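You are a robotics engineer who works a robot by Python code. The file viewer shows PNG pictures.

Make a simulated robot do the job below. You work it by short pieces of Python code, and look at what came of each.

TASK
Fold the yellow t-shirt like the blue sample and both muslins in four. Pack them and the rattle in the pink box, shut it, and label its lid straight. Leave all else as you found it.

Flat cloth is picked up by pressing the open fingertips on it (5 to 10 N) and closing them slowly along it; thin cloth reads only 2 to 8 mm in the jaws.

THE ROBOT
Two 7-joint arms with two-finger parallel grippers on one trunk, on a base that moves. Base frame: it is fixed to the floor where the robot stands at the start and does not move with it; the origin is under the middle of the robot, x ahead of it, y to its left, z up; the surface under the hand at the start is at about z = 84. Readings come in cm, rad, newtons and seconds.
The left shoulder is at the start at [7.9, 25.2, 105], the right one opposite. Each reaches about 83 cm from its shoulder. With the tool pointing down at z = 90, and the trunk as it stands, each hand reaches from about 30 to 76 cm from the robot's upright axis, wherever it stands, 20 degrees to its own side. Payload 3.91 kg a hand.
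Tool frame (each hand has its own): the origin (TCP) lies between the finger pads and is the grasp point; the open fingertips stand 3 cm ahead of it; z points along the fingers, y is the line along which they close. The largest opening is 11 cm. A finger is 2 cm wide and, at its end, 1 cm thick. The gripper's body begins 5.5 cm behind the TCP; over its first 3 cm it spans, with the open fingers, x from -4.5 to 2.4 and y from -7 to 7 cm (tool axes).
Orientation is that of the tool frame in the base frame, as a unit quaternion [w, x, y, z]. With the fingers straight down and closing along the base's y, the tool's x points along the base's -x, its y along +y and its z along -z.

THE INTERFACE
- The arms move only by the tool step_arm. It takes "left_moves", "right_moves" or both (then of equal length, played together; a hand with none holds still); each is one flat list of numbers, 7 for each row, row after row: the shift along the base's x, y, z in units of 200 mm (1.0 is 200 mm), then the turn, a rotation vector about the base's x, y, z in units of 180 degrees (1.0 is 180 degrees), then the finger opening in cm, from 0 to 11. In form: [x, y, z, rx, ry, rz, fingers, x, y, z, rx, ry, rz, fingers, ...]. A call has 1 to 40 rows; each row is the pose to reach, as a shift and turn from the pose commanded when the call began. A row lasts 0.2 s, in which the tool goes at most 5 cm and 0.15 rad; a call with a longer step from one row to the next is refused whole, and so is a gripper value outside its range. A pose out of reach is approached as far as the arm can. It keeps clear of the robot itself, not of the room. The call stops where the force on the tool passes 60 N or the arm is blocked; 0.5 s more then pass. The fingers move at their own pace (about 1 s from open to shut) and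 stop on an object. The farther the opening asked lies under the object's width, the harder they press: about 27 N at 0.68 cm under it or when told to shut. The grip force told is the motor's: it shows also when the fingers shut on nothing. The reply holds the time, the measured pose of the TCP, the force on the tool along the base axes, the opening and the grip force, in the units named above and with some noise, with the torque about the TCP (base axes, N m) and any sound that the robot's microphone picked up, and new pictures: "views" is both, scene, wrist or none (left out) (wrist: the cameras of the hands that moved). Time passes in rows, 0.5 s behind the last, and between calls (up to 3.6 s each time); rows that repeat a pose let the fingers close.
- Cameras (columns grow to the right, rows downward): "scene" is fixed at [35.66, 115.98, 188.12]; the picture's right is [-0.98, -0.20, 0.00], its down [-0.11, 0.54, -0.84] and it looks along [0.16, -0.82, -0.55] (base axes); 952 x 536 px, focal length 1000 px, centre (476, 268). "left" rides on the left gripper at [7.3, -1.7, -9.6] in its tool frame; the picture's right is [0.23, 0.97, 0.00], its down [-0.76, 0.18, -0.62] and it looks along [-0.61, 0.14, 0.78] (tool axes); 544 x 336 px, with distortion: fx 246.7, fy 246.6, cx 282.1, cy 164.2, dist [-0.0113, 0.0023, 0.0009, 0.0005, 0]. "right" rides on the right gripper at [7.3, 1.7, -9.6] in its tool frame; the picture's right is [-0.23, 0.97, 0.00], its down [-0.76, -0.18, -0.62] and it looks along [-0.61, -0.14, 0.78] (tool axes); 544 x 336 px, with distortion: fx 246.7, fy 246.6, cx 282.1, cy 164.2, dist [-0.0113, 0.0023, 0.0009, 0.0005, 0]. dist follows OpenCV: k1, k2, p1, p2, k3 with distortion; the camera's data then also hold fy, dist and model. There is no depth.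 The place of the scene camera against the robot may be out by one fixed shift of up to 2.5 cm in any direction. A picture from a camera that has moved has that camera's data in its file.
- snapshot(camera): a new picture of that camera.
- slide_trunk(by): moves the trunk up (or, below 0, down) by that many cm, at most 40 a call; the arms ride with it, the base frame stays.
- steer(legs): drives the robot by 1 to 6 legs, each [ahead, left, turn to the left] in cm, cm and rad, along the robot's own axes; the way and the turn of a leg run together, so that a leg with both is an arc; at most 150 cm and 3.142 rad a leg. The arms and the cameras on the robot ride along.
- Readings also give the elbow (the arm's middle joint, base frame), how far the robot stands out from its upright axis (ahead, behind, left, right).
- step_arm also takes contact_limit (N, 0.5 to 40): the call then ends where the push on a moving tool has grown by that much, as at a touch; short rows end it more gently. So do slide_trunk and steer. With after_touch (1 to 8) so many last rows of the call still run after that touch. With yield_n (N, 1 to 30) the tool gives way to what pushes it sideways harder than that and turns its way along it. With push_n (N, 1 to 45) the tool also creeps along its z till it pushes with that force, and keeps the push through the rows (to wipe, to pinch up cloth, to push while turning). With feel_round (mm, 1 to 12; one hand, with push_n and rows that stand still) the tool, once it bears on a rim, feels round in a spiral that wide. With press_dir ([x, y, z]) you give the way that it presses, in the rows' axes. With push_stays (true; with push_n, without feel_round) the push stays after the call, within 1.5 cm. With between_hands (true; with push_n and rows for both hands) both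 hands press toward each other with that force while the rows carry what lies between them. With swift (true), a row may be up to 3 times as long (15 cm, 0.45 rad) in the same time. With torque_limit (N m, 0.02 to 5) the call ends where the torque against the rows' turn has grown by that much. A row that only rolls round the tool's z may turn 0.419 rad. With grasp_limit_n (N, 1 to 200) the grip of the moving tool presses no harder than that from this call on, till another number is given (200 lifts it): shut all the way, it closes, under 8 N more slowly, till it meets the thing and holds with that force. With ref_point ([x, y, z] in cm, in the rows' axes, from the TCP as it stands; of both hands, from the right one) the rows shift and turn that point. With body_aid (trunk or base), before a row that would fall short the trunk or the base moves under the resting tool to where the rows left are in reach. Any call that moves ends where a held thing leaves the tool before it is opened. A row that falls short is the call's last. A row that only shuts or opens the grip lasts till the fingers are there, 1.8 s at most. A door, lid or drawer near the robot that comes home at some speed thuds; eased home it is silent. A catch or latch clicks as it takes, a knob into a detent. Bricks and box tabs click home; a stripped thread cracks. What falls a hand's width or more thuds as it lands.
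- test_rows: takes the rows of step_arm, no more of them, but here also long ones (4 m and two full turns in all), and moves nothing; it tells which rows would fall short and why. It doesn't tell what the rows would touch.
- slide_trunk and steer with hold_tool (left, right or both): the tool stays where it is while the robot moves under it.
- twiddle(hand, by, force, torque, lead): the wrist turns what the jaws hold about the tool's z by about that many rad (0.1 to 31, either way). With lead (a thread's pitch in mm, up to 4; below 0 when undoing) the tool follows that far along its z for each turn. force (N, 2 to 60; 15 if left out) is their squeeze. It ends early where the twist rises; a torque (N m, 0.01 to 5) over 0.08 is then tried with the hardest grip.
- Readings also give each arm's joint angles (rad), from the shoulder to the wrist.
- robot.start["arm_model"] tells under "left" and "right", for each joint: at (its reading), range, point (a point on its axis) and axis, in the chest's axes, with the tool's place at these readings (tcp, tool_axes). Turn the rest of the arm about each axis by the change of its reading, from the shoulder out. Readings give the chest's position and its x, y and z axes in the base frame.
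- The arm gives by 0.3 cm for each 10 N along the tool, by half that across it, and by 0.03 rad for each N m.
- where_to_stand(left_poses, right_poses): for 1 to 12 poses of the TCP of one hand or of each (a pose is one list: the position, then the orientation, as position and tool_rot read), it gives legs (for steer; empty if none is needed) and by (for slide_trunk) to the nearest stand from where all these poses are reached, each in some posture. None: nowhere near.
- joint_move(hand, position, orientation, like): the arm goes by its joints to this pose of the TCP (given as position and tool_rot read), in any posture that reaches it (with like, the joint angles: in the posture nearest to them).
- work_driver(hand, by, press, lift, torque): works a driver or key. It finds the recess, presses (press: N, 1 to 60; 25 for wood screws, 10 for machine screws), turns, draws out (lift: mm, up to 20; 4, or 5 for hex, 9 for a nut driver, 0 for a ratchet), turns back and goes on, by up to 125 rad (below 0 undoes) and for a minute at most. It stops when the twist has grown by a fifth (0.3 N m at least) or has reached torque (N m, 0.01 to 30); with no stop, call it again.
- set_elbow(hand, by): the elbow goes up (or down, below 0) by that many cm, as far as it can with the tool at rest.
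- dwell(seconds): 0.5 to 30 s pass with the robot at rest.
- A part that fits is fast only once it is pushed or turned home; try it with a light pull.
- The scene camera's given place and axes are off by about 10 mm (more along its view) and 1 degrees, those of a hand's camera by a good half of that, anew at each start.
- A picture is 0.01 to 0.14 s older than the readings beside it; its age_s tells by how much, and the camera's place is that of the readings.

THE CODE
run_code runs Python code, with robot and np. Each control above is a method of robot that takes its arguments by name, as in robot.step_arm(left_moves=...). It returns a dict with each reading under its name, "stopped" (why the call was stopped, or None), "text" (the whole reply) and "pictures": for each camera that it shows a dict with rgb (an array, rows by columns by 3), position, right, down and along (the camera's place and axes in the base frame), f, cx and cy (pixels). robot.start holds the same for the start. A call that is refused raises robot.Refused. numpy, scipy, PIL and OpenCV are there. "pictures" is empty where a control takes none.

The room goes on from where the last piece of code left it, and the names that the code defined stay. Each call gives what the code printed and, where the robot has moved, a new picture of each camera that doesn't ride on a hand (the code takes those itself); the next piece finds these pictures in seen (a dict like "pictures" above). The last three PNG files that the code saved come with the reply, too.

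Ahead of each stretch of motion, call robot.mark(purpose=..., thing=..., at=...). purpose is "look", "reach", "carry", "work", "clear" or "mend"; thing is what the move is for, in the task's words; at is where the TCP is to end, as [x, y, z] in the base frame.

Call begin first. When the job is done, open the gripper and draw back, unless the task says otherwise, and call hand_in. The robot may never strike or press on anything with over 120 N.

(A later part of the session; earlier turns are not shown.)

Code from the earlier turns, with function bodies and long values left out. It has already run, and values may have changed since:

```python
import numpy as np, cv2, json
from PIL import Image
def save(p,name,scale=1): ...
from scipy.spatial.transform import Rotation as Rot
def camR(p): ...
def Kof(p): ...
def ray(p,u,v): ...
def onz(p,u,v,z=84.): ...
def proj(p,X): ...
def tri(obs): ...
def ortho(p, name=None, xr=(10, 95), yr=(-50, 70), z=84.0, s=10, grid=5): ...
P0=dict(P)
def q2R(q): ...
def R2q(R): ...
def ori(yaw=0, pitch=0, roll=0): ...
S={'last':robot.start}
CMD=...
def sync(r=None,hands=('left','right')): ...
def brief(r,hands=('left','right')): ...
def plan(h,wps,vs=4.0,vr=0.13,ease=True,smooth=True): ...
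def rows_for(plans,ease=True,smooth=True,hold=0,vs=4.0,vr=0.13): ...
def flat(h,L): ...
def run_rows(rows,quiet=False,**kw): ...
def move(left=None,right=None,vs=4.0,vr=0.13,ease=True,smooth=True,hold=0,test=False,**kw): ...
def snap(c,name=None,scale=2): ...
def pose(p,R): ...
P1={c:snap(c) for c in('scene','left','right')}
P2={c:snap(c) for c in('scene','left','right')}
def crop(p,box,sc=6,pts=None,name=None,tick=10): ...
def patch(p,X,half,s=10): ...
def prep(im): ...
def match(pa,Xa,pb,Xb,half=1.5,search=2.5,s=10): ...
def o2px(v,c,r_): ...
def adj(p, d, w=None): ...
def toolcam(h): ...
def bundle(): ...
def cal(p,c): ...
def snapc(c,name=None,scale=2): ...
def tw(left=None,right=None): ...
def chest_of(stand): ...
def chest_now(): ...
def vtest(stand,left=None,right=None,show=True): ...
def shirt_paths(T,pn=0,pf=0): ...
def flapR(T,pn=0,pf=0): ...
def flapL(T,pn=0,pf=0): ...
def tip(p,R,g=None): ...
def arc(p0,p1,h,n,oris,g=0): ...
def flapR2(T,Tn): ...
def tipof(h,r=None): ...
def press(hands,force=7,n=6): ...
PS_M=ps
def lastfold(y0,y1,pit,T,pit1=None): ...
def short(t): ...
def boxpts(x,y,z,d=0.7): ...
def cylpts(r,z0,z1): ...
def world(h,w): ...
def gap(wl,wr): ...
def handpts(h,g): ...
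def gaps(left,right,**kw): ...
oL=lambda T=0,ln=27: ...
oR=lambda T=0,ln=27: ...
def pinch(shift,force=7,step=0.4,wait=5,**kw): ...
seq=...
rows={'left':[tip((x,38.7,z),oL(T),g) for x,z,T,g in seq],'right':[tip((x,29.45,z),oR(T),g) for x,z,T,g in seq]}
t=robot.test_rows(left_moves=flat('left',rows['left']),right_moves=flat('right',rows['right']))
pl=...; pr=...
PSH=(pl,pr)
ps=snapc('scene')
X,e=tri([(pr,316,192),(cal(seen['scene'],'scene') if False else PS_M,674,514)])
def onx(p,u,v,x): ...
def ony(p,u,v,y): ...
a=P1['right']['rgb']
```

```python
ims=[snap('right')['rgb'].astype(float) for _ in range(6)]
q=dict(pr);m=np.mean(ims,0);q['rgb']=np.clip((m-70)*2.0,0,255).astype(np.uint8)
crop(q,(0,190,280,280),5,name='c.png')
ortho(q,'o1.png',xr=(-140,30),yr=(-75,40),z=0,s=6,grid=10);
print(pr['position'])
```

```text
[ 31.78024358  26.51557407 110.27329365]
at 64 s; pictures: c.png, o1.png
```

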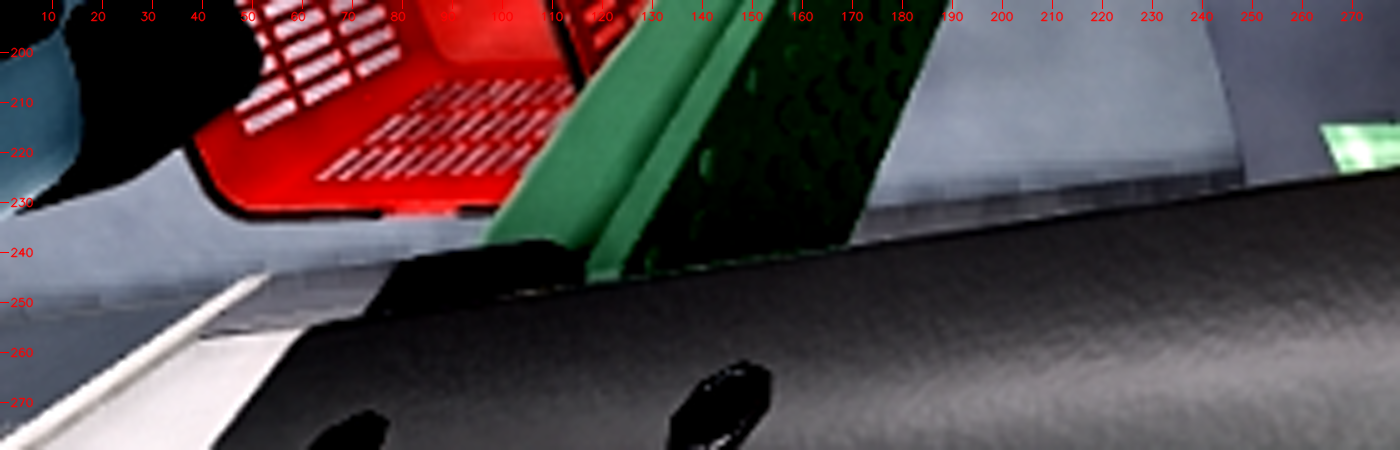

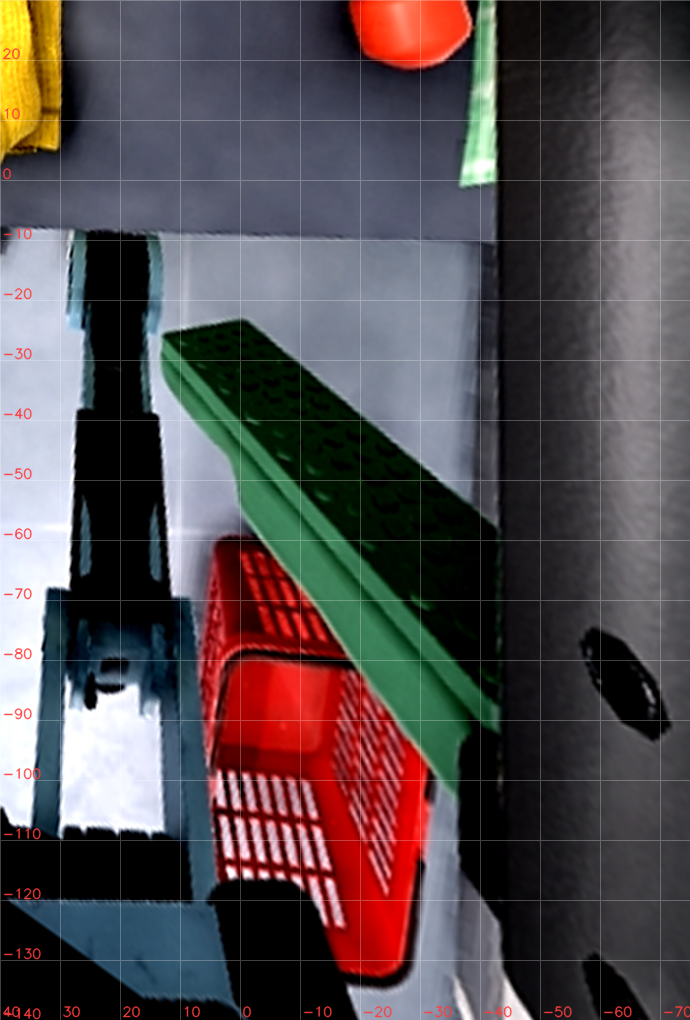

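```python
def shoulder(stand,h):
    p,R=chest_of(stand);return p+R.apply([2,25.2 if h=='left' else -25.2,0])
def armgeo(stand,h,w):
    s=shoulder(stand,h);wr=w[0]-19*w[1].apply([0,0,1]);d=np.linalg.norm(wr-s);u=(wr-s)/d
    a,b=33.4,30.9;t=(a*a-b*b+d*d)/(2*d);R=np.sqrt(max(a*a-t*t,0))
    return d,(s+u*t)[1]-R*np.sqrt(1-u[1]**2)-0.035*0
def fold1(fl,fr,nl,nr,T=25):
    out=[]
    for s,f_,n_ in((1,fl,nl),(-1,fr,nr)):
        o=lambda f:ori(s*(135-90*f),-10*np.sin(np.pi*min(f,.75)),-s*T*f)
        p0=np.array([f_[0]-2.1,f_[1]-s*2.1,84.3]);p1=np.array([n_[0]+2.3,n_[1]-s*2.1,85.1])
        out.append([tip(p0+[0,0,8],o(0),2),tip(p0,o(0),2)]+arc(p0,p1,8.5,4,o)+[tip(p1+[-3,s*3,0],ori(s*45),2)])
    return out
def fold2(T=22):
    N=[tip((25,-13,92),ori(0,8),2),tip((25,-13,84.3),ori(0,8),2)]+arc((25,-12,84.3),(26,8,85.2),8.5,4,lambda f:ori(0,8,-T*f))+[tip((26,11,85.2),ori(0,8),2)]
    F=[tip((34.5,-13,92),ori(180,8),2),tip((34.5,-13,84.3),ori(180,8),2)]+arc((34.5,-12,84.3),(35.3,7.6,85.2),8.5,4,lambda f:ori(180,8,T*f))+[tip((35.3,11,85.2),ori(180,8),2)]
    return F,N
L1,R1=fold1((49.08,9.5),(47.86,-15.45),(24.1,10.5),(23,-14.5));L2,R2=fold2()
print([round(gap(a,b),1) for a,b in zip(L1+L2,R1+R2)])
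Rd=[tip((35.5,-19,84.3),ori(-90),11)]
res=[]
for x in(-8,-5,-2,0):
  for y in range(12,32,2):
    for hd in(0,-10,-20,-30,-40):
        st=(x,y,hd,119.2)
        gl=[armgeo(st,'left',w) for w in L1+L2];gr=[armgeo(st,'right',w) for w in R1+R2+Rd]
        ds=[g[0] for g in gl+gr]
        res.append((st,round(max(ds),1),round(min(ds),1),round(min(g[1] for g in gr[:-1]),1),round(gr[-1][1],1)))
for r_ in res:
    if r_[1]<62 and r_[2]>24 and r_[3]>-34: print(r_)
```

```text
[np.float64(7.0), np.float64(7.0), np.float64(4.4), np.float64(5.3), np.float64(5.9), np.float64(12.1), np.float64(7.6), np.float64(3.2), np.float64(3.2), np.float64(3.2), np.float64(3.1), np.float64(3.1), np.float64(3.1), np.float64(3.0)]
((-2, 24, -30, 119.2), np.float64(61.8), np.float64(30.4), np.float64(-33.4), np.float64(-28.7))
((0, 22, -40, 119.2), np.float64(60.5), np.float64(25.1), np.float64(-33.3), np.float64(-27.7))
((0, 24, -30, 119.2), np.float64(61.1), np.float64(30.0), np.float64(-33.6), np.float64(-29.6))
((0, 24, -40, 119.2), np.float64(61.0), np.float64(26.8), np.float64(-31.4), np.float64(-26.1))
((0, 26, -40, 119.2), np.float64(61.5), np.float64(28.6), np.float64(-29.5), np.float64(-24.3))
at 64 s; pictures: none, as the robot has not moved
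```

```python
def rel_now(stand,h):
    # where the hand would be after driving to stand
    pv,Rv=chest_of(stand);pn,Rn=chest_now();Q=Rv*Rn.inv()
    return (pv+Q.apply(CMD[h]['p']-pn),Q*CMD[h]['R'],3)
def via(a,b,n=3):
    out=[]
    for i in range(1,n):
        f=i/n;out.append((a[0]*(1-f)+b[0]*f,Rot.from_rotvec((b[1]*a[1].inv()).as_rotvec()*f)*a[1],3))
    return out
for st in[(0,24,-35,119.2),(1,24,-35,119.2),(0,23,-38,119.2),(2,25,-33,119.2),(0,24,-35,114)]:
    La=L1+[tip((32,0,92),ori(110),2)]+L2;Ra=R1+[tip((25,-13,92),ori(-20),2)]+R2
    print(st,short(vtest(st,La,Ra,False)),np.round([max(armgeo(st,'left',w)[0] for w in La),max(armgeo(st,'right',w)[0] for w in Ra),min(armgeo(st,'right',w)[1] for w in Ra)],1))
print(rel_now((0,24,-35,119.2),'left')[0],rel_now((0,24,-35,119.2),'right')[0])
```

```text
(0, 24, -35, 119.2) every row is in reach [ 59.1  58.8 -32.7]
(1, 24, -35, 119.2) every row is in reach [ 58.8  57.9 -32.8]
(0, 23, -38, 119.2) every row is in reach [ 57.   59.9 -32.9]
(2, 25, -33, 119.2) every row is in reach [ 60.2  56.3 -32.3]
(0, 24, -35, 114) every row is in reach [ 57.3  56.9 -33.6]
[33.32817188 10.13860326 99.83189239] [22.53166744 -5.43917575 99.83016232]
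at 64 s; pictures: scene
```

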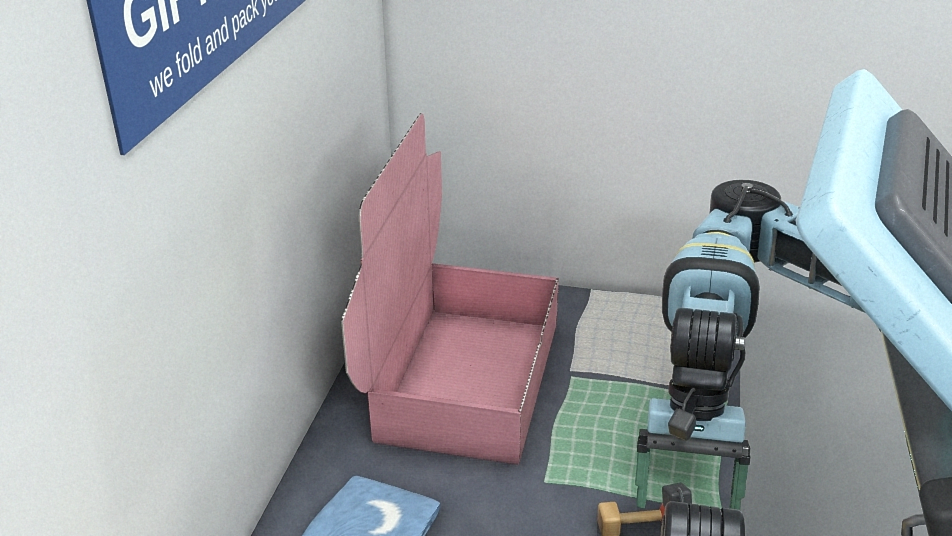

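```python
def drive(x,y,hd,**kw):
    x0,y0,h0=S['last']['robot x, y, heading'];th=np.radians(hd)-h0
    d=Rot.from_euler('z',-(h0+th/2)).apply([x-x0,y-y0,0])/np.sinc(th/2/np.pi)
    r=robot.steer(legs=[[float(d[0]),float(d[1]),float(th)]],**kw);brief(r);print(r['robot x, y, heading'],r['stands out']);sync(r);return r
def stand_now():
    r=S['last'];x,y,h=r['robot x, y, heading'];return (x,y,np.degrees(h),r['chest position'][2])
robot.mark(purpose="reach",thing="green muslin",at=[47.5,8,87.3])
r=drive(0,24.5,-35)
pl=snapc('left','l.png');pr=snapc('right','r.png')
a=ortho(pl,None,xr=(18,54),yr=(-20,22),z=84.2,s=17,grid=2);b=ortho(pr,None,xr=(18,54),yr=(-45,0),z=84.2,s=17,grid=2)
Image.fromarray(np.hstack([a,b])).save('o1.png')
```

```text
t 66.2 stopped: None
  left p [32.96, 10.84, 99.43] z [-0.19 -0.26 -0.95] y [-0.82  0.57  0.01] F [-0.1, -0.3, 0.1] w 9.97 gf 0.1 elb [51.89, 42.61, 117.51]
  right p [22.04, -4.83, 99.53] z [ 0.18  0.26 -0.95] y [ 0.82 -0.57 -0.01] F [0.0, 0.0, 0.3] w 10.05 gf 0.0 elb [-3.39, -31.5, 116.91]
[-0.07, 24.36, -0.616] [42.0, 28.0, 51.0, 54.0]
at 66 s; pictures: scene, l.png, r.png, o1.png
```

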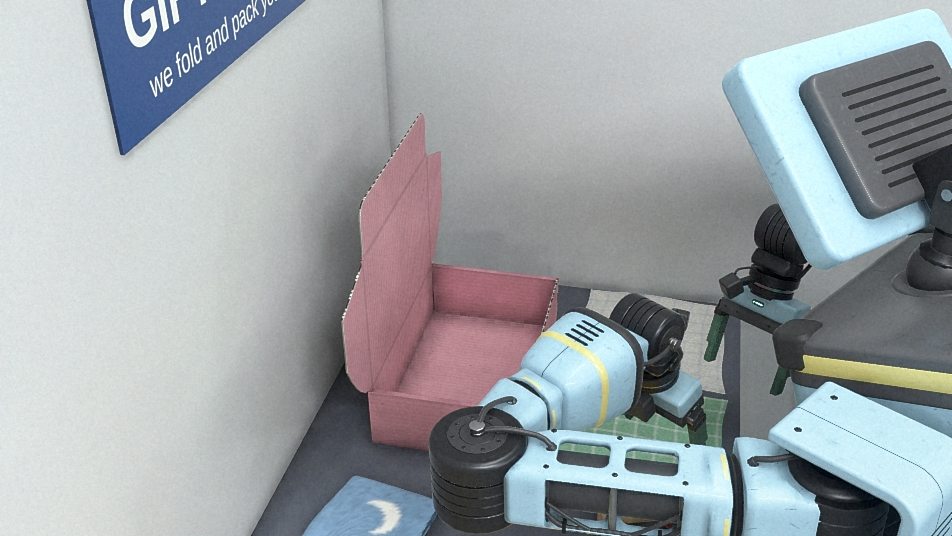

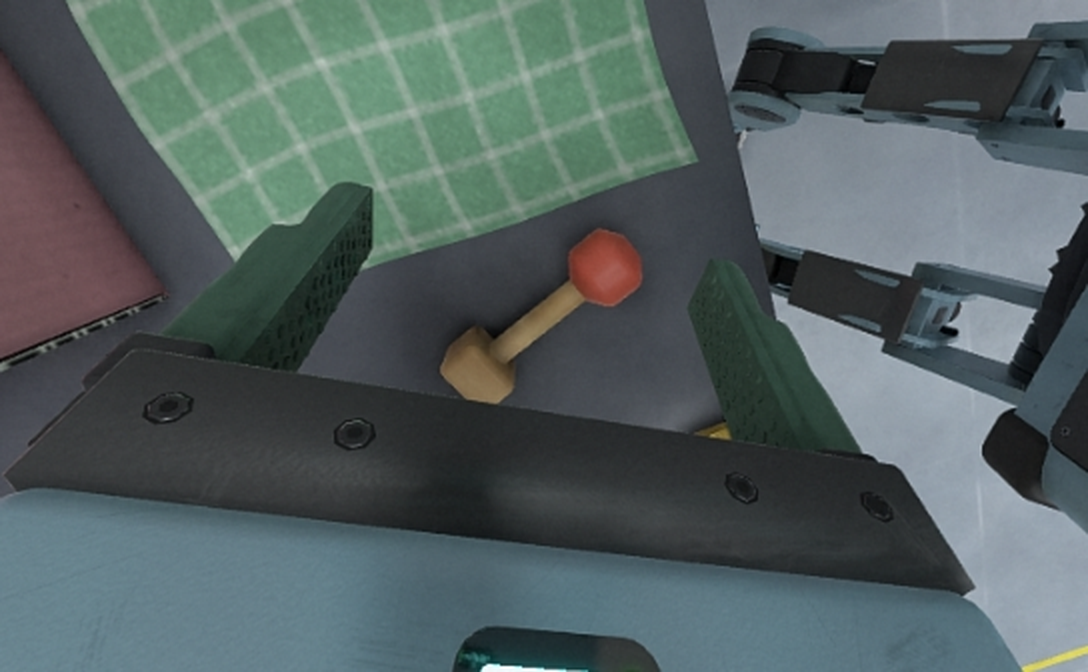

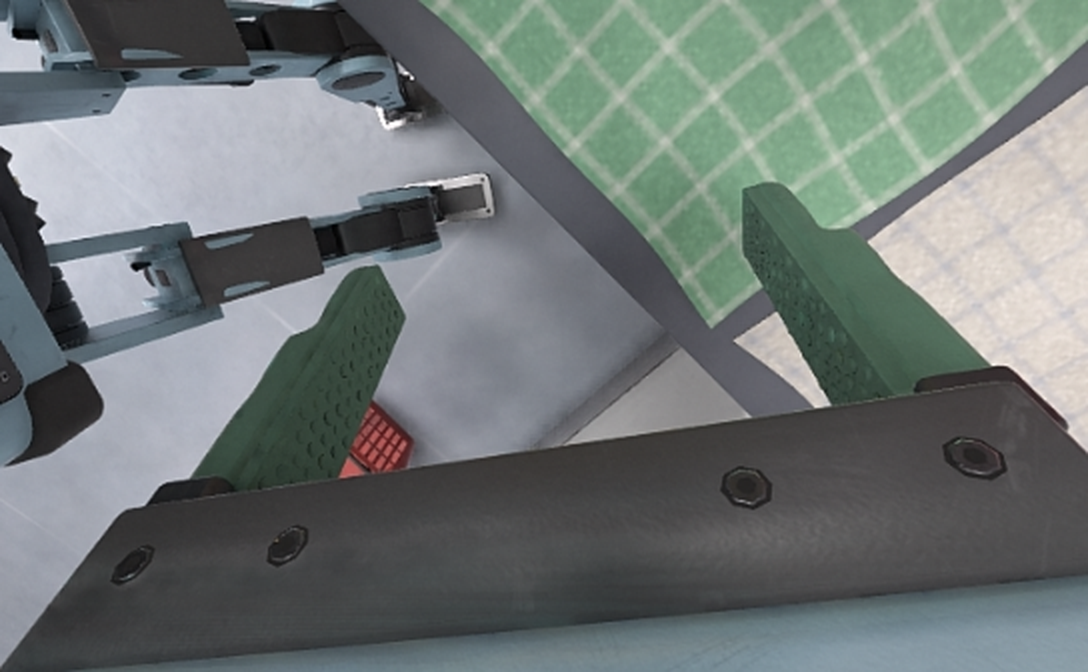

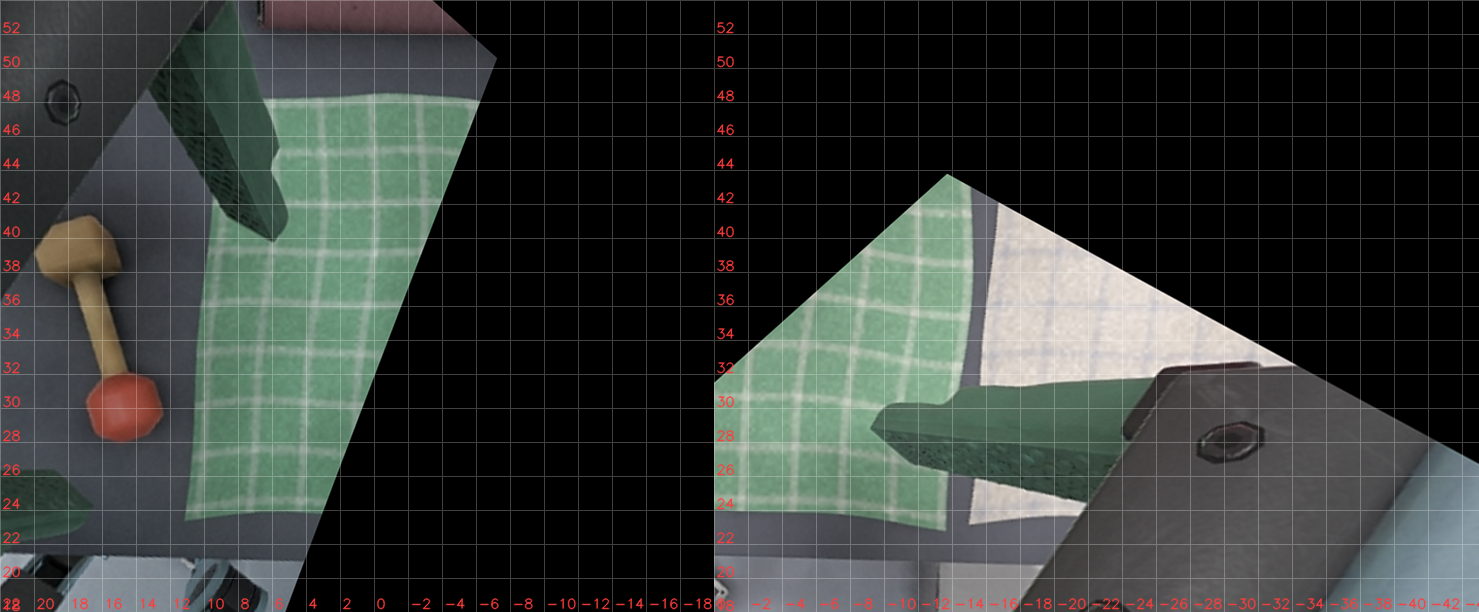

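```python
print('wall foot',[np.round(onz(pr,*uv,z=0),1) for uv in((268,222),(300,195),(333,168))])
print('rattle ball',tri([(pl,302.5,133.5),(PSH[1],316,192)]), 'cube',onz(pl,239,184,86))
def elb(rows):
    st=stand_now();e=min(armgeo(st,'right',w)[1] for w in rows);print('right elbow bound',round(e,1));return e
def go(left=None,right=None,mingap=1.2,**kw):
    pk={k:kw[k] for k in('vs','vr') if k in kw}
    plans={h:plan(h,w,**pk) for h,w in(('left',left),('right',right)) if w}
    return gorows(rows_for(plans,hold=kw.pop('hold',0)),mingap,**{k:v for k,v in kw.items() if k not in('vs','vr')})
def gorows(rows,mingap=1.2,dry=False,wall=-34.5,**kw):
    n=len(next(iter(rows.values())))
    full={h:rows.get(h,[(CMD[h]['p'],CMD[h]['R'],CMD[h]['g'])]*n) for h in('left','right')}
    g=min(gap(a,b) for a,b in zip(full['left'],full['right']));st=stand_now()
    e=min(armgeo(st,'right',w)[1] for w in full['right'])
    idx=np.unique(np.round(np.linspace(0,n-1,min(n,40))).astype(int))
    t=robot.test_rows(**{h+'_moves':flat(h,[L[i] for i in idx]) for h,L in rows.items()})['text']
    print(n,'rows, gap %.1f, elbow bound %.1f,'%(g,e),short(t))
    if dry or g<mingap or (e<wall and 'right' in rows) or 'every row' not in t:
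        print('NOT MOVED');return None
    return run_rows(rows,**kw)
r=go([tip((44,11,95),ori(105,-8),4),tip((46.6,8.1,88),ori(135),2.0)],[tip((38,-13,95),ori(-132,-8),4),tip((46.3,-13.5,88),ori(-135),2.0)])
if r:
    pl=snapc('left','l.png');pr=snapc('right','r.png')
    a=ortho(pl,None,xr=(40,56),yr=(0,16),z=84.25,s=40,grid=1);b=ortho(pr,None,xr=(40,56),yr=(-22,-6),z=84.25,s=40,grid=1)
    Image.fromarray(np.hstack([a,b])).save('o1.png')
```

```text
wall foot [array([-38.9, -40.4,   0. ]), array([-15.8, -41.2,   0. ]), array([  5.4, -42.3,   0. ])]
rattle ball (array([30.48429346, 14.23131998, 85.66278463]), [array([-3.3,  1.5]), array([-3.4,  0.8])]) cube [38.67380984 16.70878273 86.        ]
12 rows, gap 6.5, elbow bound -31.7, every row is in reach
t 69.1 stopped: None
  left p [46.57, 8.01, 90.99] z [-0.  0. -1.] y [-0.71 -0.71 -0.  ] F [-0.1, 0.1, 0.2] w 1.98 gf 0.1 elb [51.5, 38.12, 114.88]
  right p [46.26, -13.54, 90.95] z [-0.  0. -1.] y [ 0.7  -0.71 -0.  ] F [-0.3, 0.1, 0.4] w 1.93 gf 0.1 elb [16.1, -18.6, 114.39]
  > left joints allow a turn about the tool's z of: [4.014, -1.92]
  > right joints allow a turn about the tool's z of: [3.491, -2.443]
at 69 s; pictures: scene, l.png, r.png, o1.png
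```

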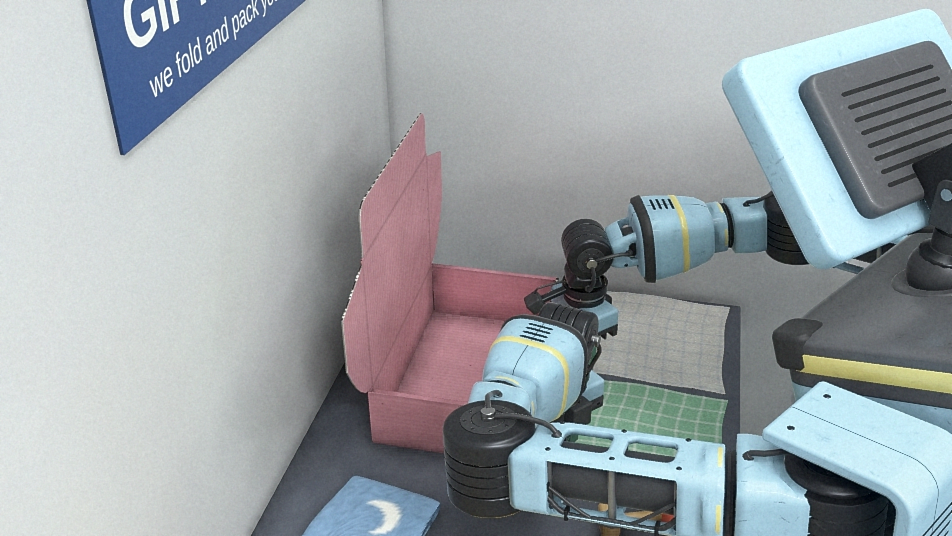

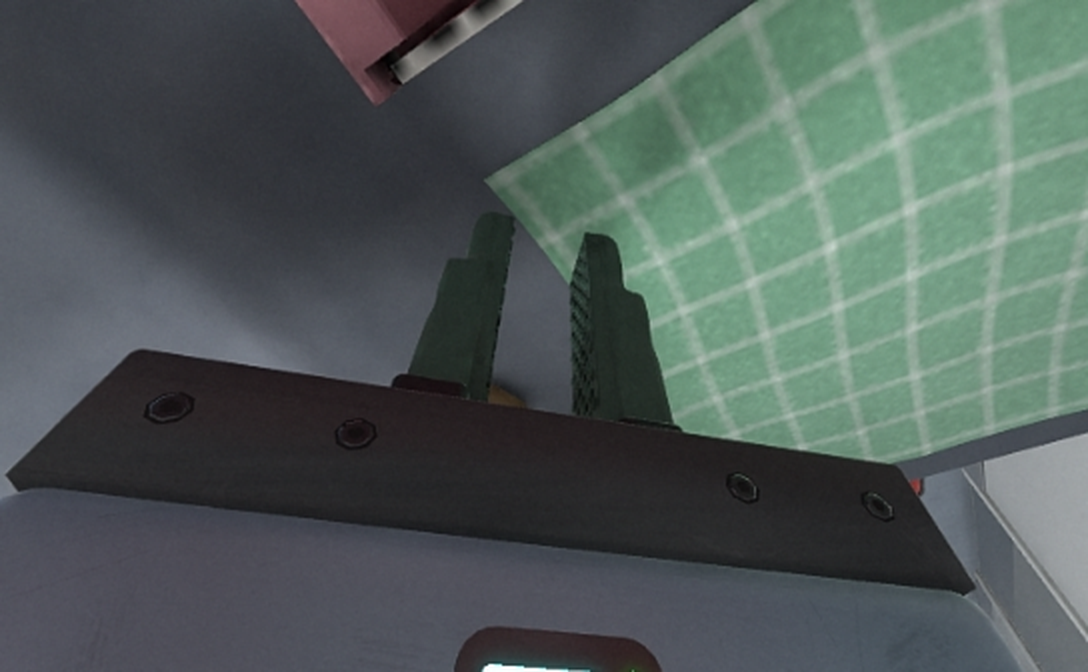

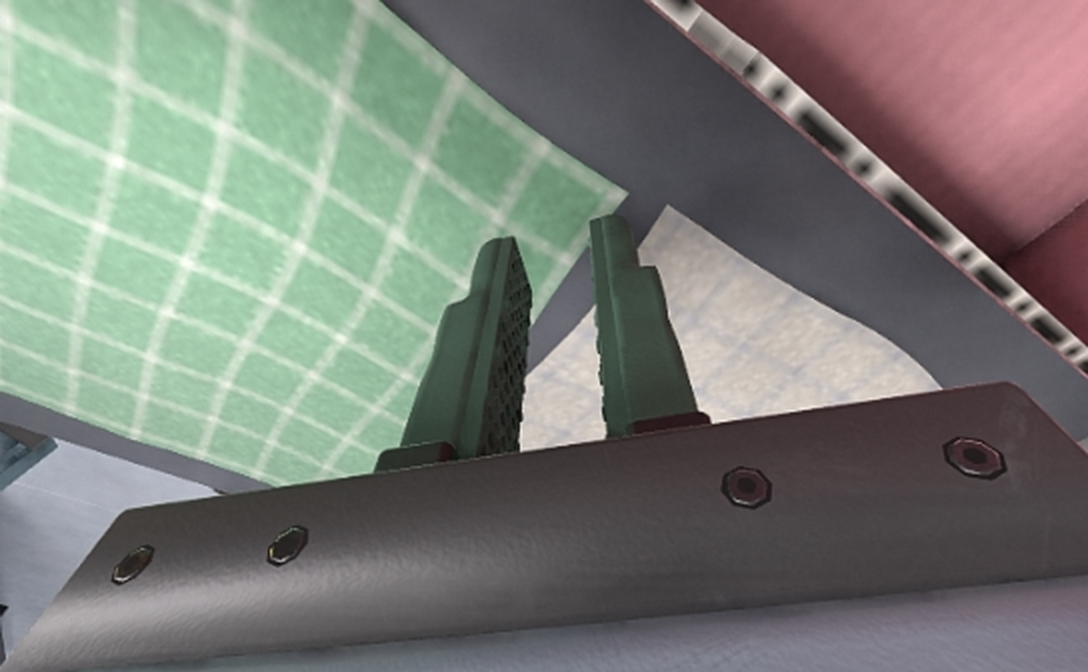

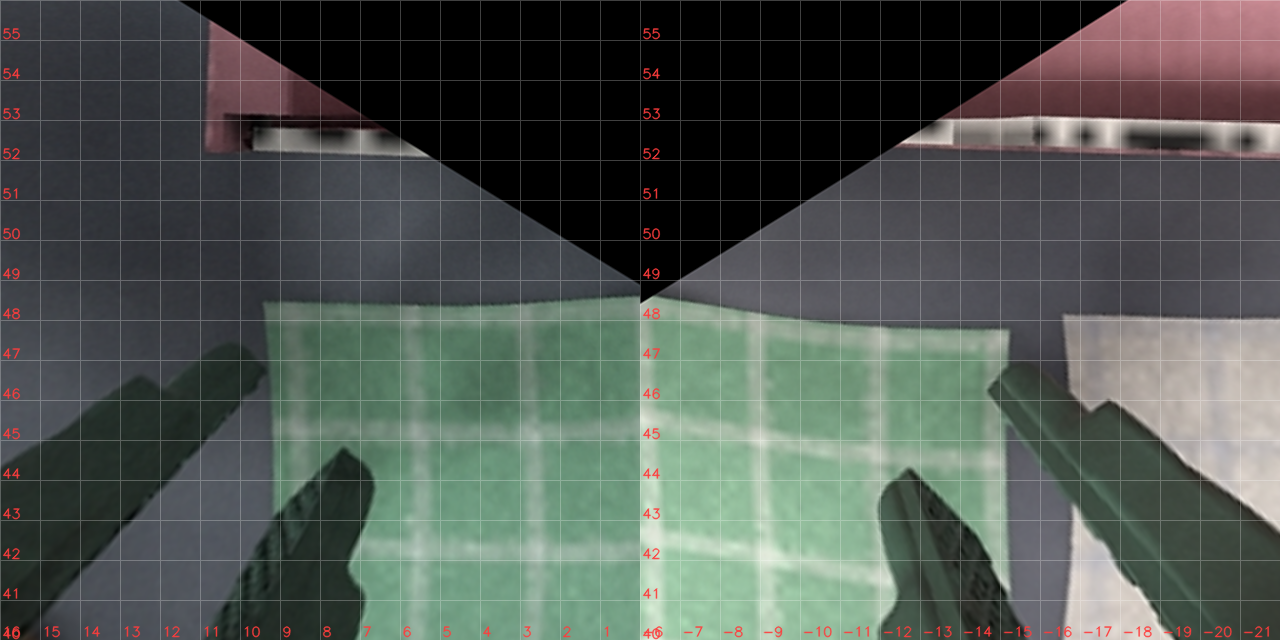

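```python
r=move([tip((46.95,7.9,84.8),ori(135),2.0)],[tip((46.28,-13.68,84.8),ori(-135),2.0)],vs=2,contact_limit=None) if False else move([tip((46.95,7.9,84.8),ori(135),2.0)],[tip((46.28,-13.68,84.8),ori(-135),2.0)],vs=2)
robot.mark(purpose="work",thing="green muslin",at=[25,9,88])
r=pinch({'left':1,'right':-1},wait=4)
pl=snapc('left');pr=snapc('right')
Image.fromarray(np.hstack([crop(pl,(200,40,360,180),4),crop(pr,(200,40,360,180),4)])).save('c.png')
```

```text
t 70.2 stopped: None
  left p [47.0, 7.83, 87.81] z [-0.  0. -1.] y [-0.71 -0.71  0.  ] F [0.0, 0.0, 0.3] w 1.98 gf 0.1 elb [51.21, 37.7, 113.19]
  right p [46.25, -13.77, 87.76] z [-0.  0. -1.] y [ 0.71 -0.71 -0.  ] F [-0.4, 0.0, 0.6] w 1.93 gf 0.1 elb [16.28, -17.99, 112.7]
  > left joints allow a turn about the tool's z of: [4.014, -1.92]
  > right joints allow a turn about the tool's z of: [3.491, -2.443]
t 72.7 stopped: None
  left p [46.42, 7.2, 87.31] z [ 0. -0. -1.] y [-0.71 -0.7   0.  ] F [0.6, 0.3, 6.5] w 0.0 gf 21.2 elb [51.1, 36.99, 112.91]
  right p [45.8, -13.21, 87.36] z [ 0.01  0.   -1.  ] y [ 0.71 -0.71  0.  ] F [1.0, -0.6, 7.8] w 0.0 gf 21.4 elb [15.89, -18.41, 112.49]
  > left joints allow a turn about the tool's z of: [4.014, -1.92]
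  > right joints allow a turn about the tool's z of: [3.491, -2.443]
left tip [46.43  7.19 84.31]
right tip [ 45.82 -13.21  84.36]
at 73 s; pictures: scene, c.png
```

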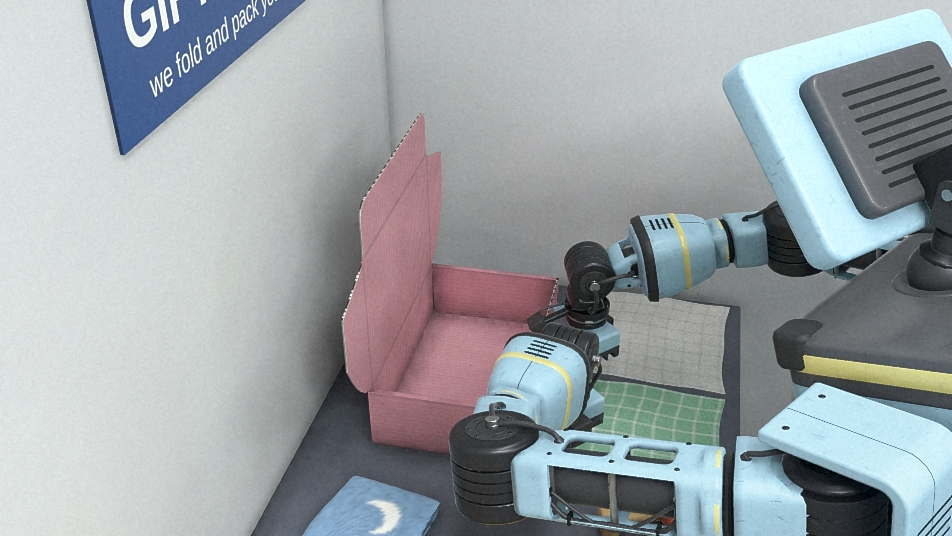

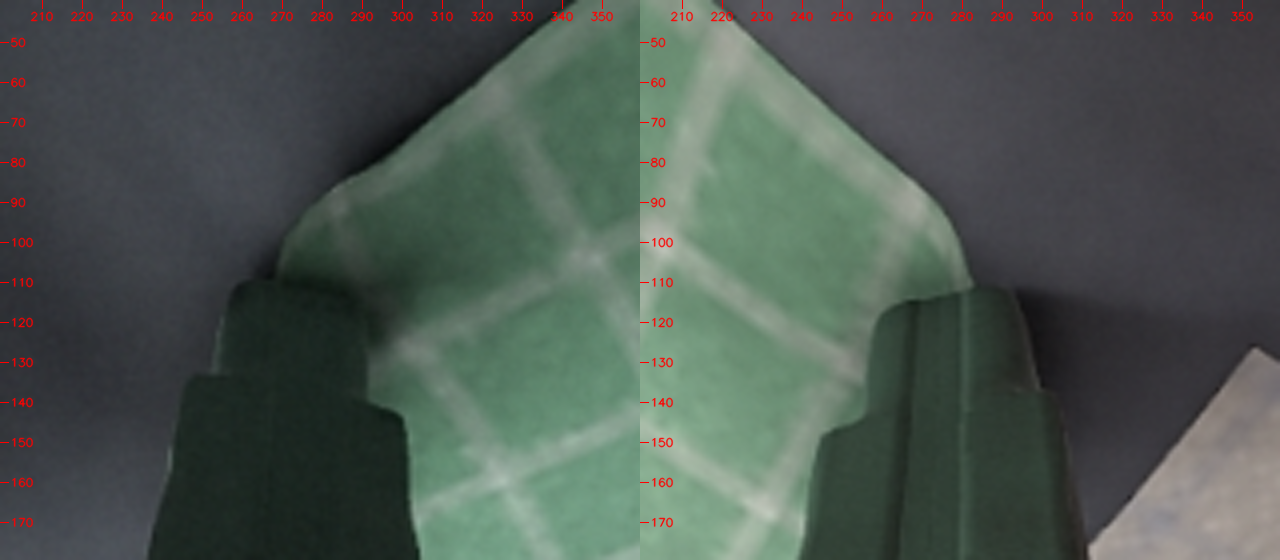

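```python
a=ortho(pl,None,xr=(38,52),yr=(-2,14),z=84.25,s=42,grid=1);b=ortho(pr,None,xr=(38,52),yr=(-20,-4),z=84.25,s=42,grid=1)
Image.fromarray(np.hstack([a,b])).save('o1.png');save(pl,'l.png',2);save(pr,'r.png',2)
```

```text
at 73 s; pictures: o1.png, l.png, r.png
```

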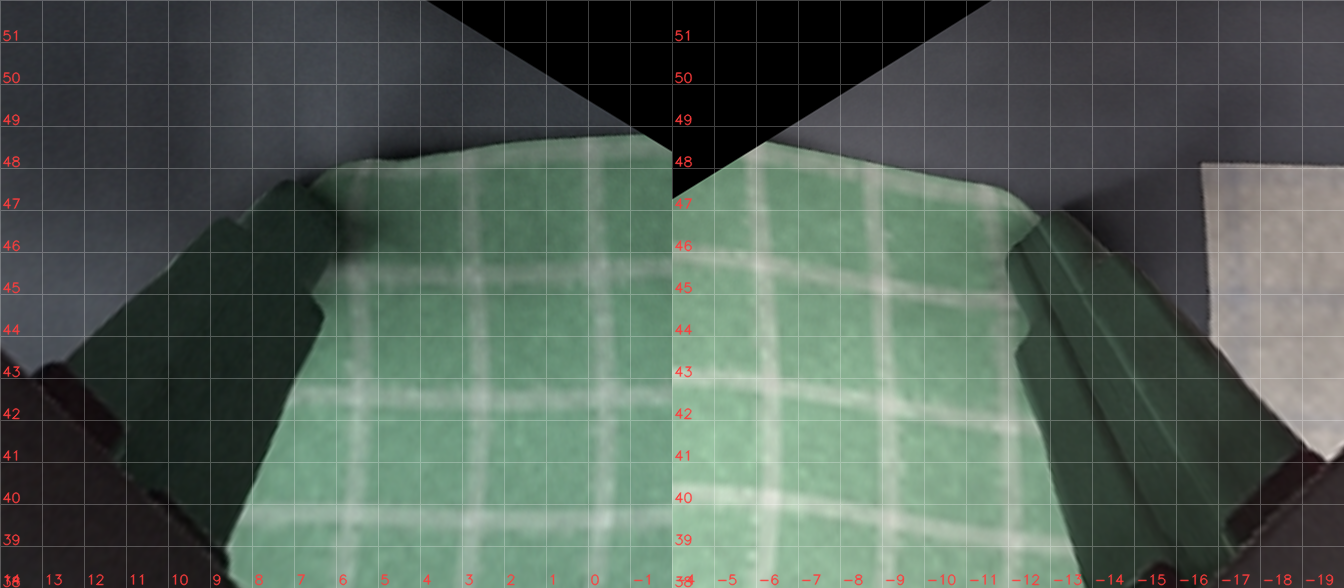

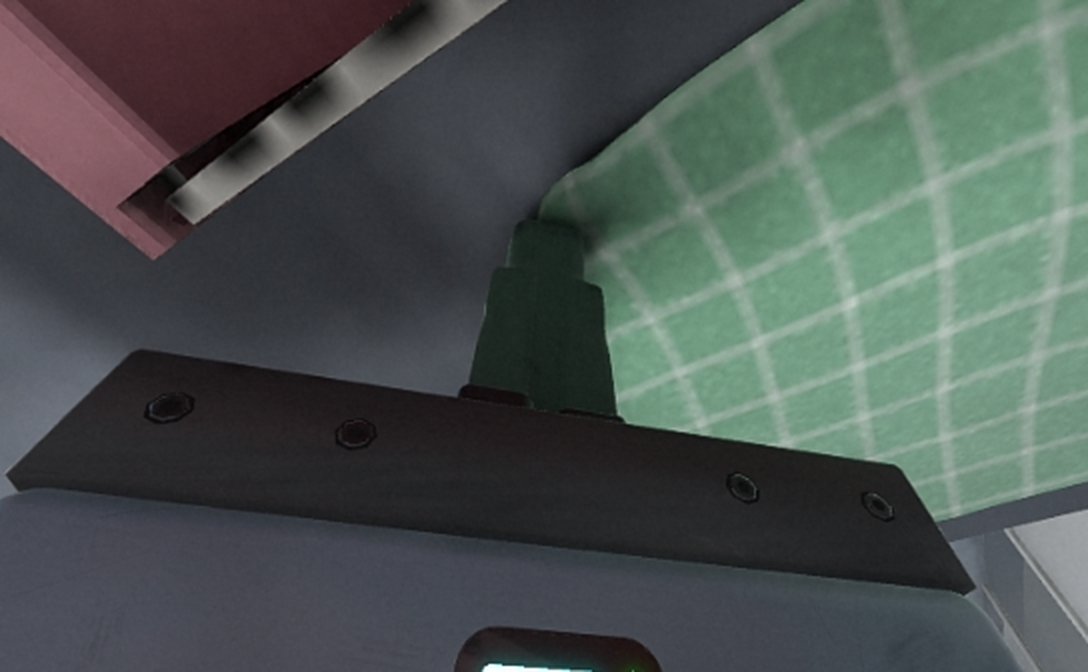

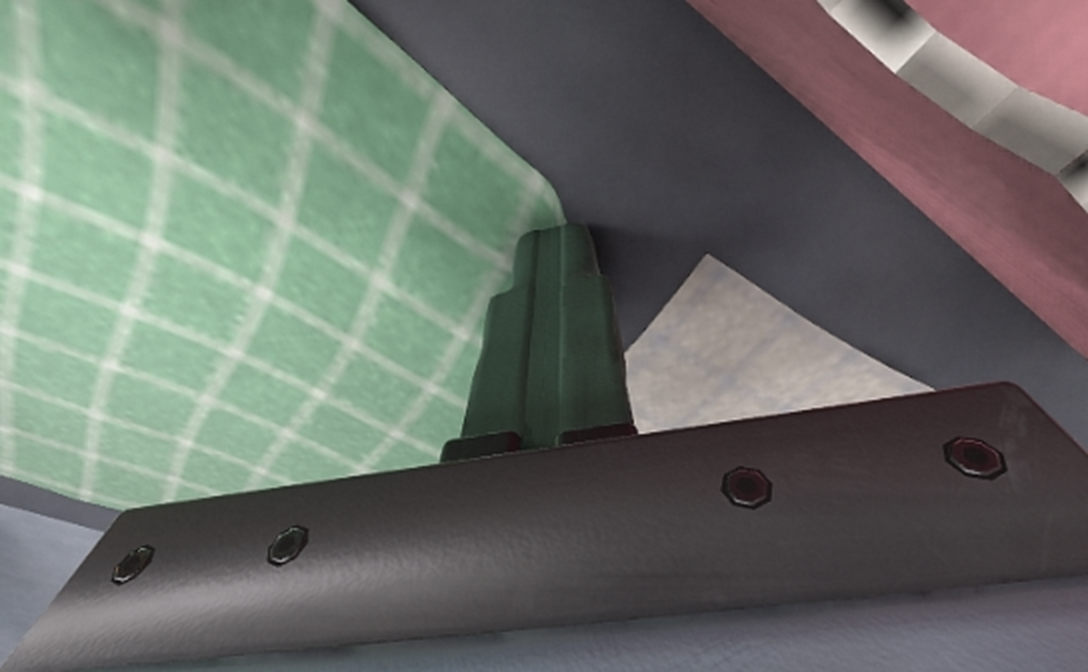

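```python
robot.mark(purpose="mend",thing="green muslin",at=[46.3,7.3,88.5])
rows={}
for h,s in(('left',1),('right',-1)):
    c=CMD[h];y=c['R'].apply([0,1,0]);y[2]=0
    rows[h]=[(c['p']-s*y*min(g,2.0)/2*0.9,c['R'],g) for g in(1.2,1.6,2.0,2.0)]
r=run_rows(rows,quiet=True,push_n=4);brief(r);sync(r);CMD['left']['g']=CMD['right']['g']=2.0
r=move([tip((46.9,7.85,85.6),ori(135),2.0),tip((46.3,7.25,86.5),ori(135),3.6)],[tip((46.25,-13.65,85.6),ori(-135),2.0),tip((45.62,-13.05,86.5),ori(-135),3.6)],vs=1.2)
pl=snapc('left','l.png');pr=snapc('right','r.png')
a=ortho(pl,None,xr=(38,52),yr=(-2,14),z=84.25,s=42,grid=1);b=ortho(pr,None,xr=(38,52),yr=(-20,-4),z=84.25,s=42,grid=1)
Image.fromarray(np.hstack([a,b])).save('o1.png')
```

```text
t 73.7 stopped: None
  left p [46.96, 7.84, 87.32] z [ 0. -0. -1.] y [-0.71 -0.71  0.  ] F [-0.7, -0.7, 3.3] w 2.0 gf 0.1 elb [51.19, 37.71, 112.89]
  right p [46.3, -13.77, 87.36] z [ 0. -0. -1.] y [ 0.71 -0.71  0.  ] F [-0.9, 0.7, 3.6] w 1.95 gf 0.0 elb [16.29, -17.89, 112.4]
  > left joints allow a turn about the tool's z of: [4.014, -1.92]
  > right joints allow a turn about the tool's z of: [3.491, -2.443]
t 75.0 stopped: None
  left p [46.42, 7.27, 89.36] z [-0.  0. -1.] y [-0.71 -0.71 -0.  ] F [0.0, 0.0, 0.2] w 3.62 gf 0.1 elb [51.19, 37.2, 113.78]
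  right p [45.68, -13.16, 89.31] z [-0.  0. -1.] y [ 0.71 -0.71 -0.  ] F [-0.3, -0.3, 0.2] w 3.55 gf 0.0 elb [15.82, -18.81, 113.53]
  > left joints allow a turn about the tool's z of: [4.014, -1.92]
  > right joints allow a turn about the tool's z of: [3.491, -2.443]
at 75 s; pictures: scene, l.png, r.png, o1.png
```

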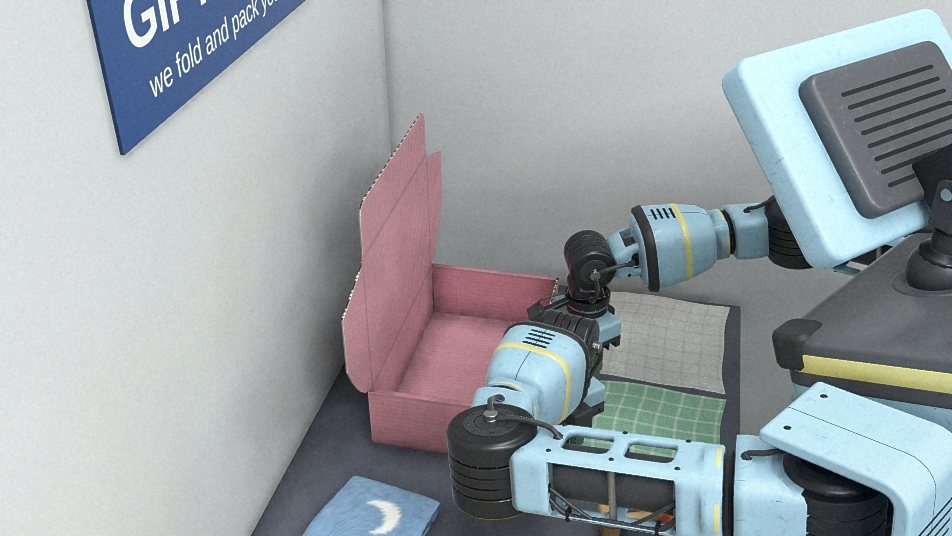

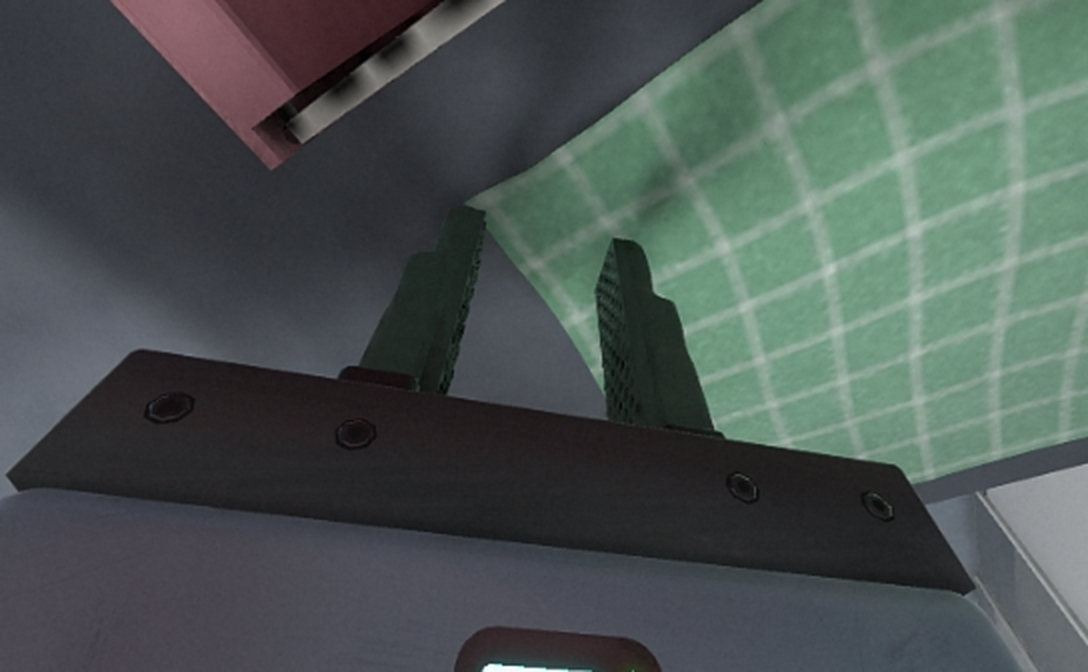

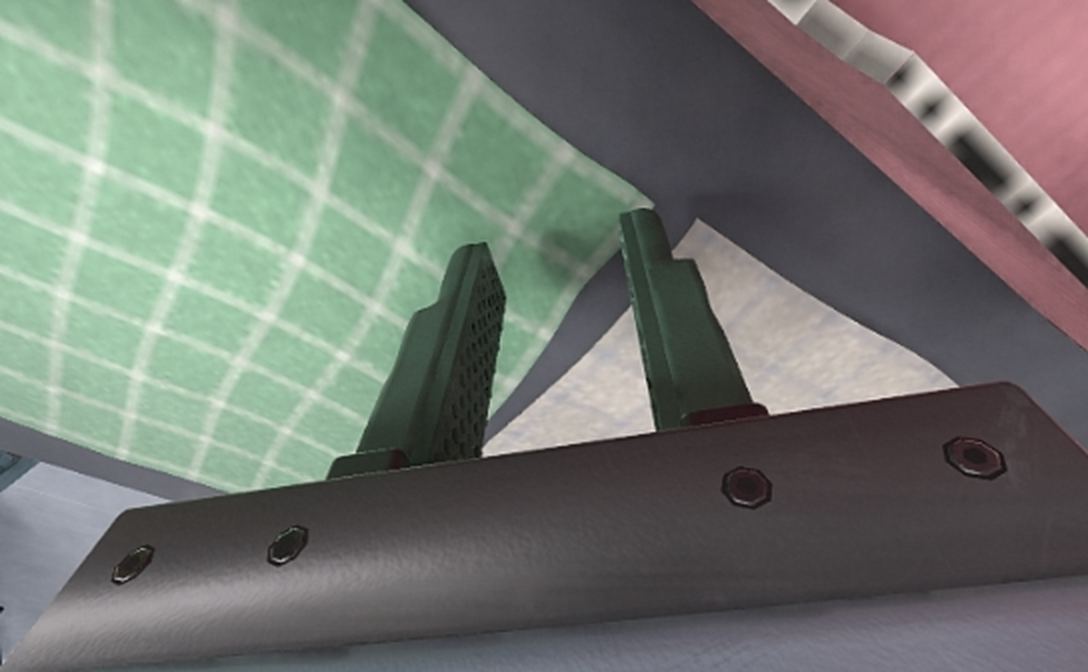

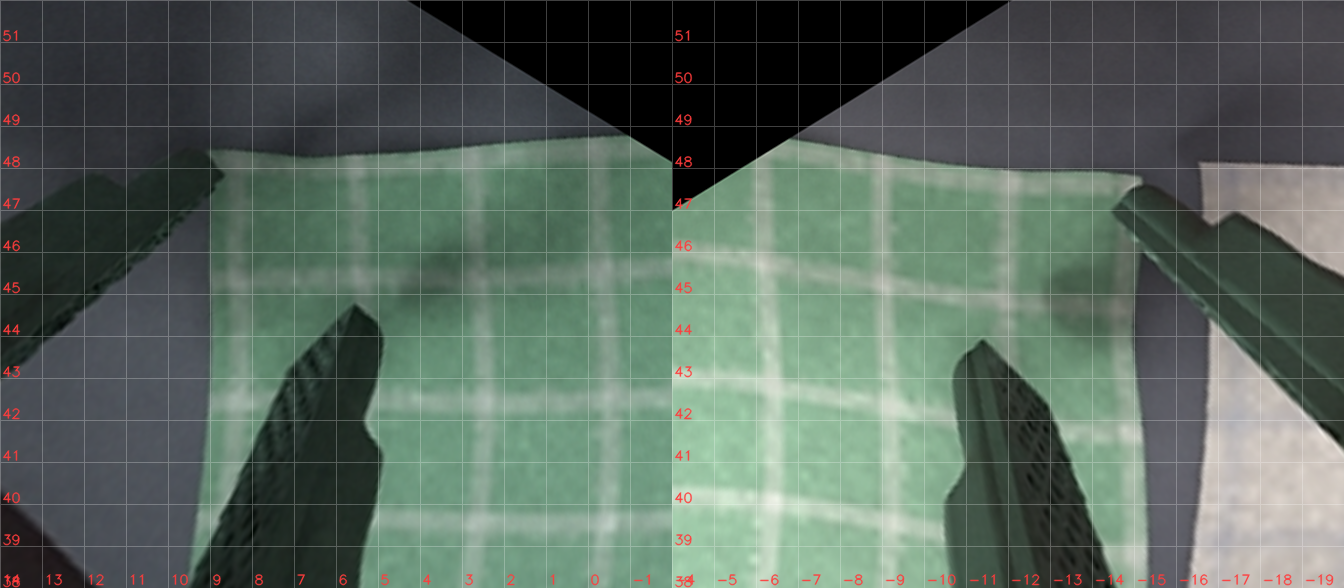

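```python
r=go([tip((46.0,8.2,86),ori(90),3.8),tip((46.0,8.2,84.8),ori(90),3.8)],[tip((45.35,-14.1,86),ori(-90),3.8),tip((45.35,-14.1,84.8),ori(-90),3.8)],vs=2)
if r:
    robot.mark(purpose="work",thing="green muslin",at=[25,9,88])
    r=pinch({'left':1,'right':-1},wait=4)
    pl=snapc('left','l.png');pr=snapc('right','r.png')
    Image.fromarray(np.hstack([crop(pl,(200,40,360,180),4),crop(pr,(200,40,360,180),4)])).save('c.png')
```

```text
8 rows, gap 2.3, elbow bound -19.9, every row is in reach
t 77.0 stopped: None
  left p [46.05, 8.25, 87.64] z [ 0.    0.01 -1.  ] y [-1.  0. -0.] F [-0.2, 0.0, 0.4] w 3.62 gf 0.0 elb [51.19, 37.62, 113.8]
  right p [45.38, -14.14, 87.57] z [-0.01  0.   -1.  ] y [ 1.   -0.   -0.01] F [-0.2, -0.2, 0.0] w 3.85 gf 0.1 elb [15.6, -18.79, 112.72]
  > left joints allow a turn about the tool's z of: [3.142, -2.793]
  > right joints allow a turn about the tool's z of: [4.363, -1.571]
t 84.9 stopped: None
  left p [44.4, 8.18, 87.3] z [ 0.  0. -1.] y [-1. -0. -0.] F [0.7, -0.8, 6.4] w 0.23 gf 5.6 elb [51.21, 37.39, 113.39]
  right p [43.71, -14.1, 87.33] z [ 0. -0. -1.] y [ 1.  0. -0.] F [1.0, 0.1, 7.2] w 0.23 gf 7.1 elb [14.3, -20.47, 112.7]
  > left joints allow a turn about the tool's z of: [3.316, -2.967]
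  > right joints allow a turn about the tool's z of: [4.189, -1.745]
left tip [44.41  8.18 84.3 ]
right tip [ 43.71 -14.11  84.33]
at 85 s; pictures: scene, l.png, r.png, c.png
```

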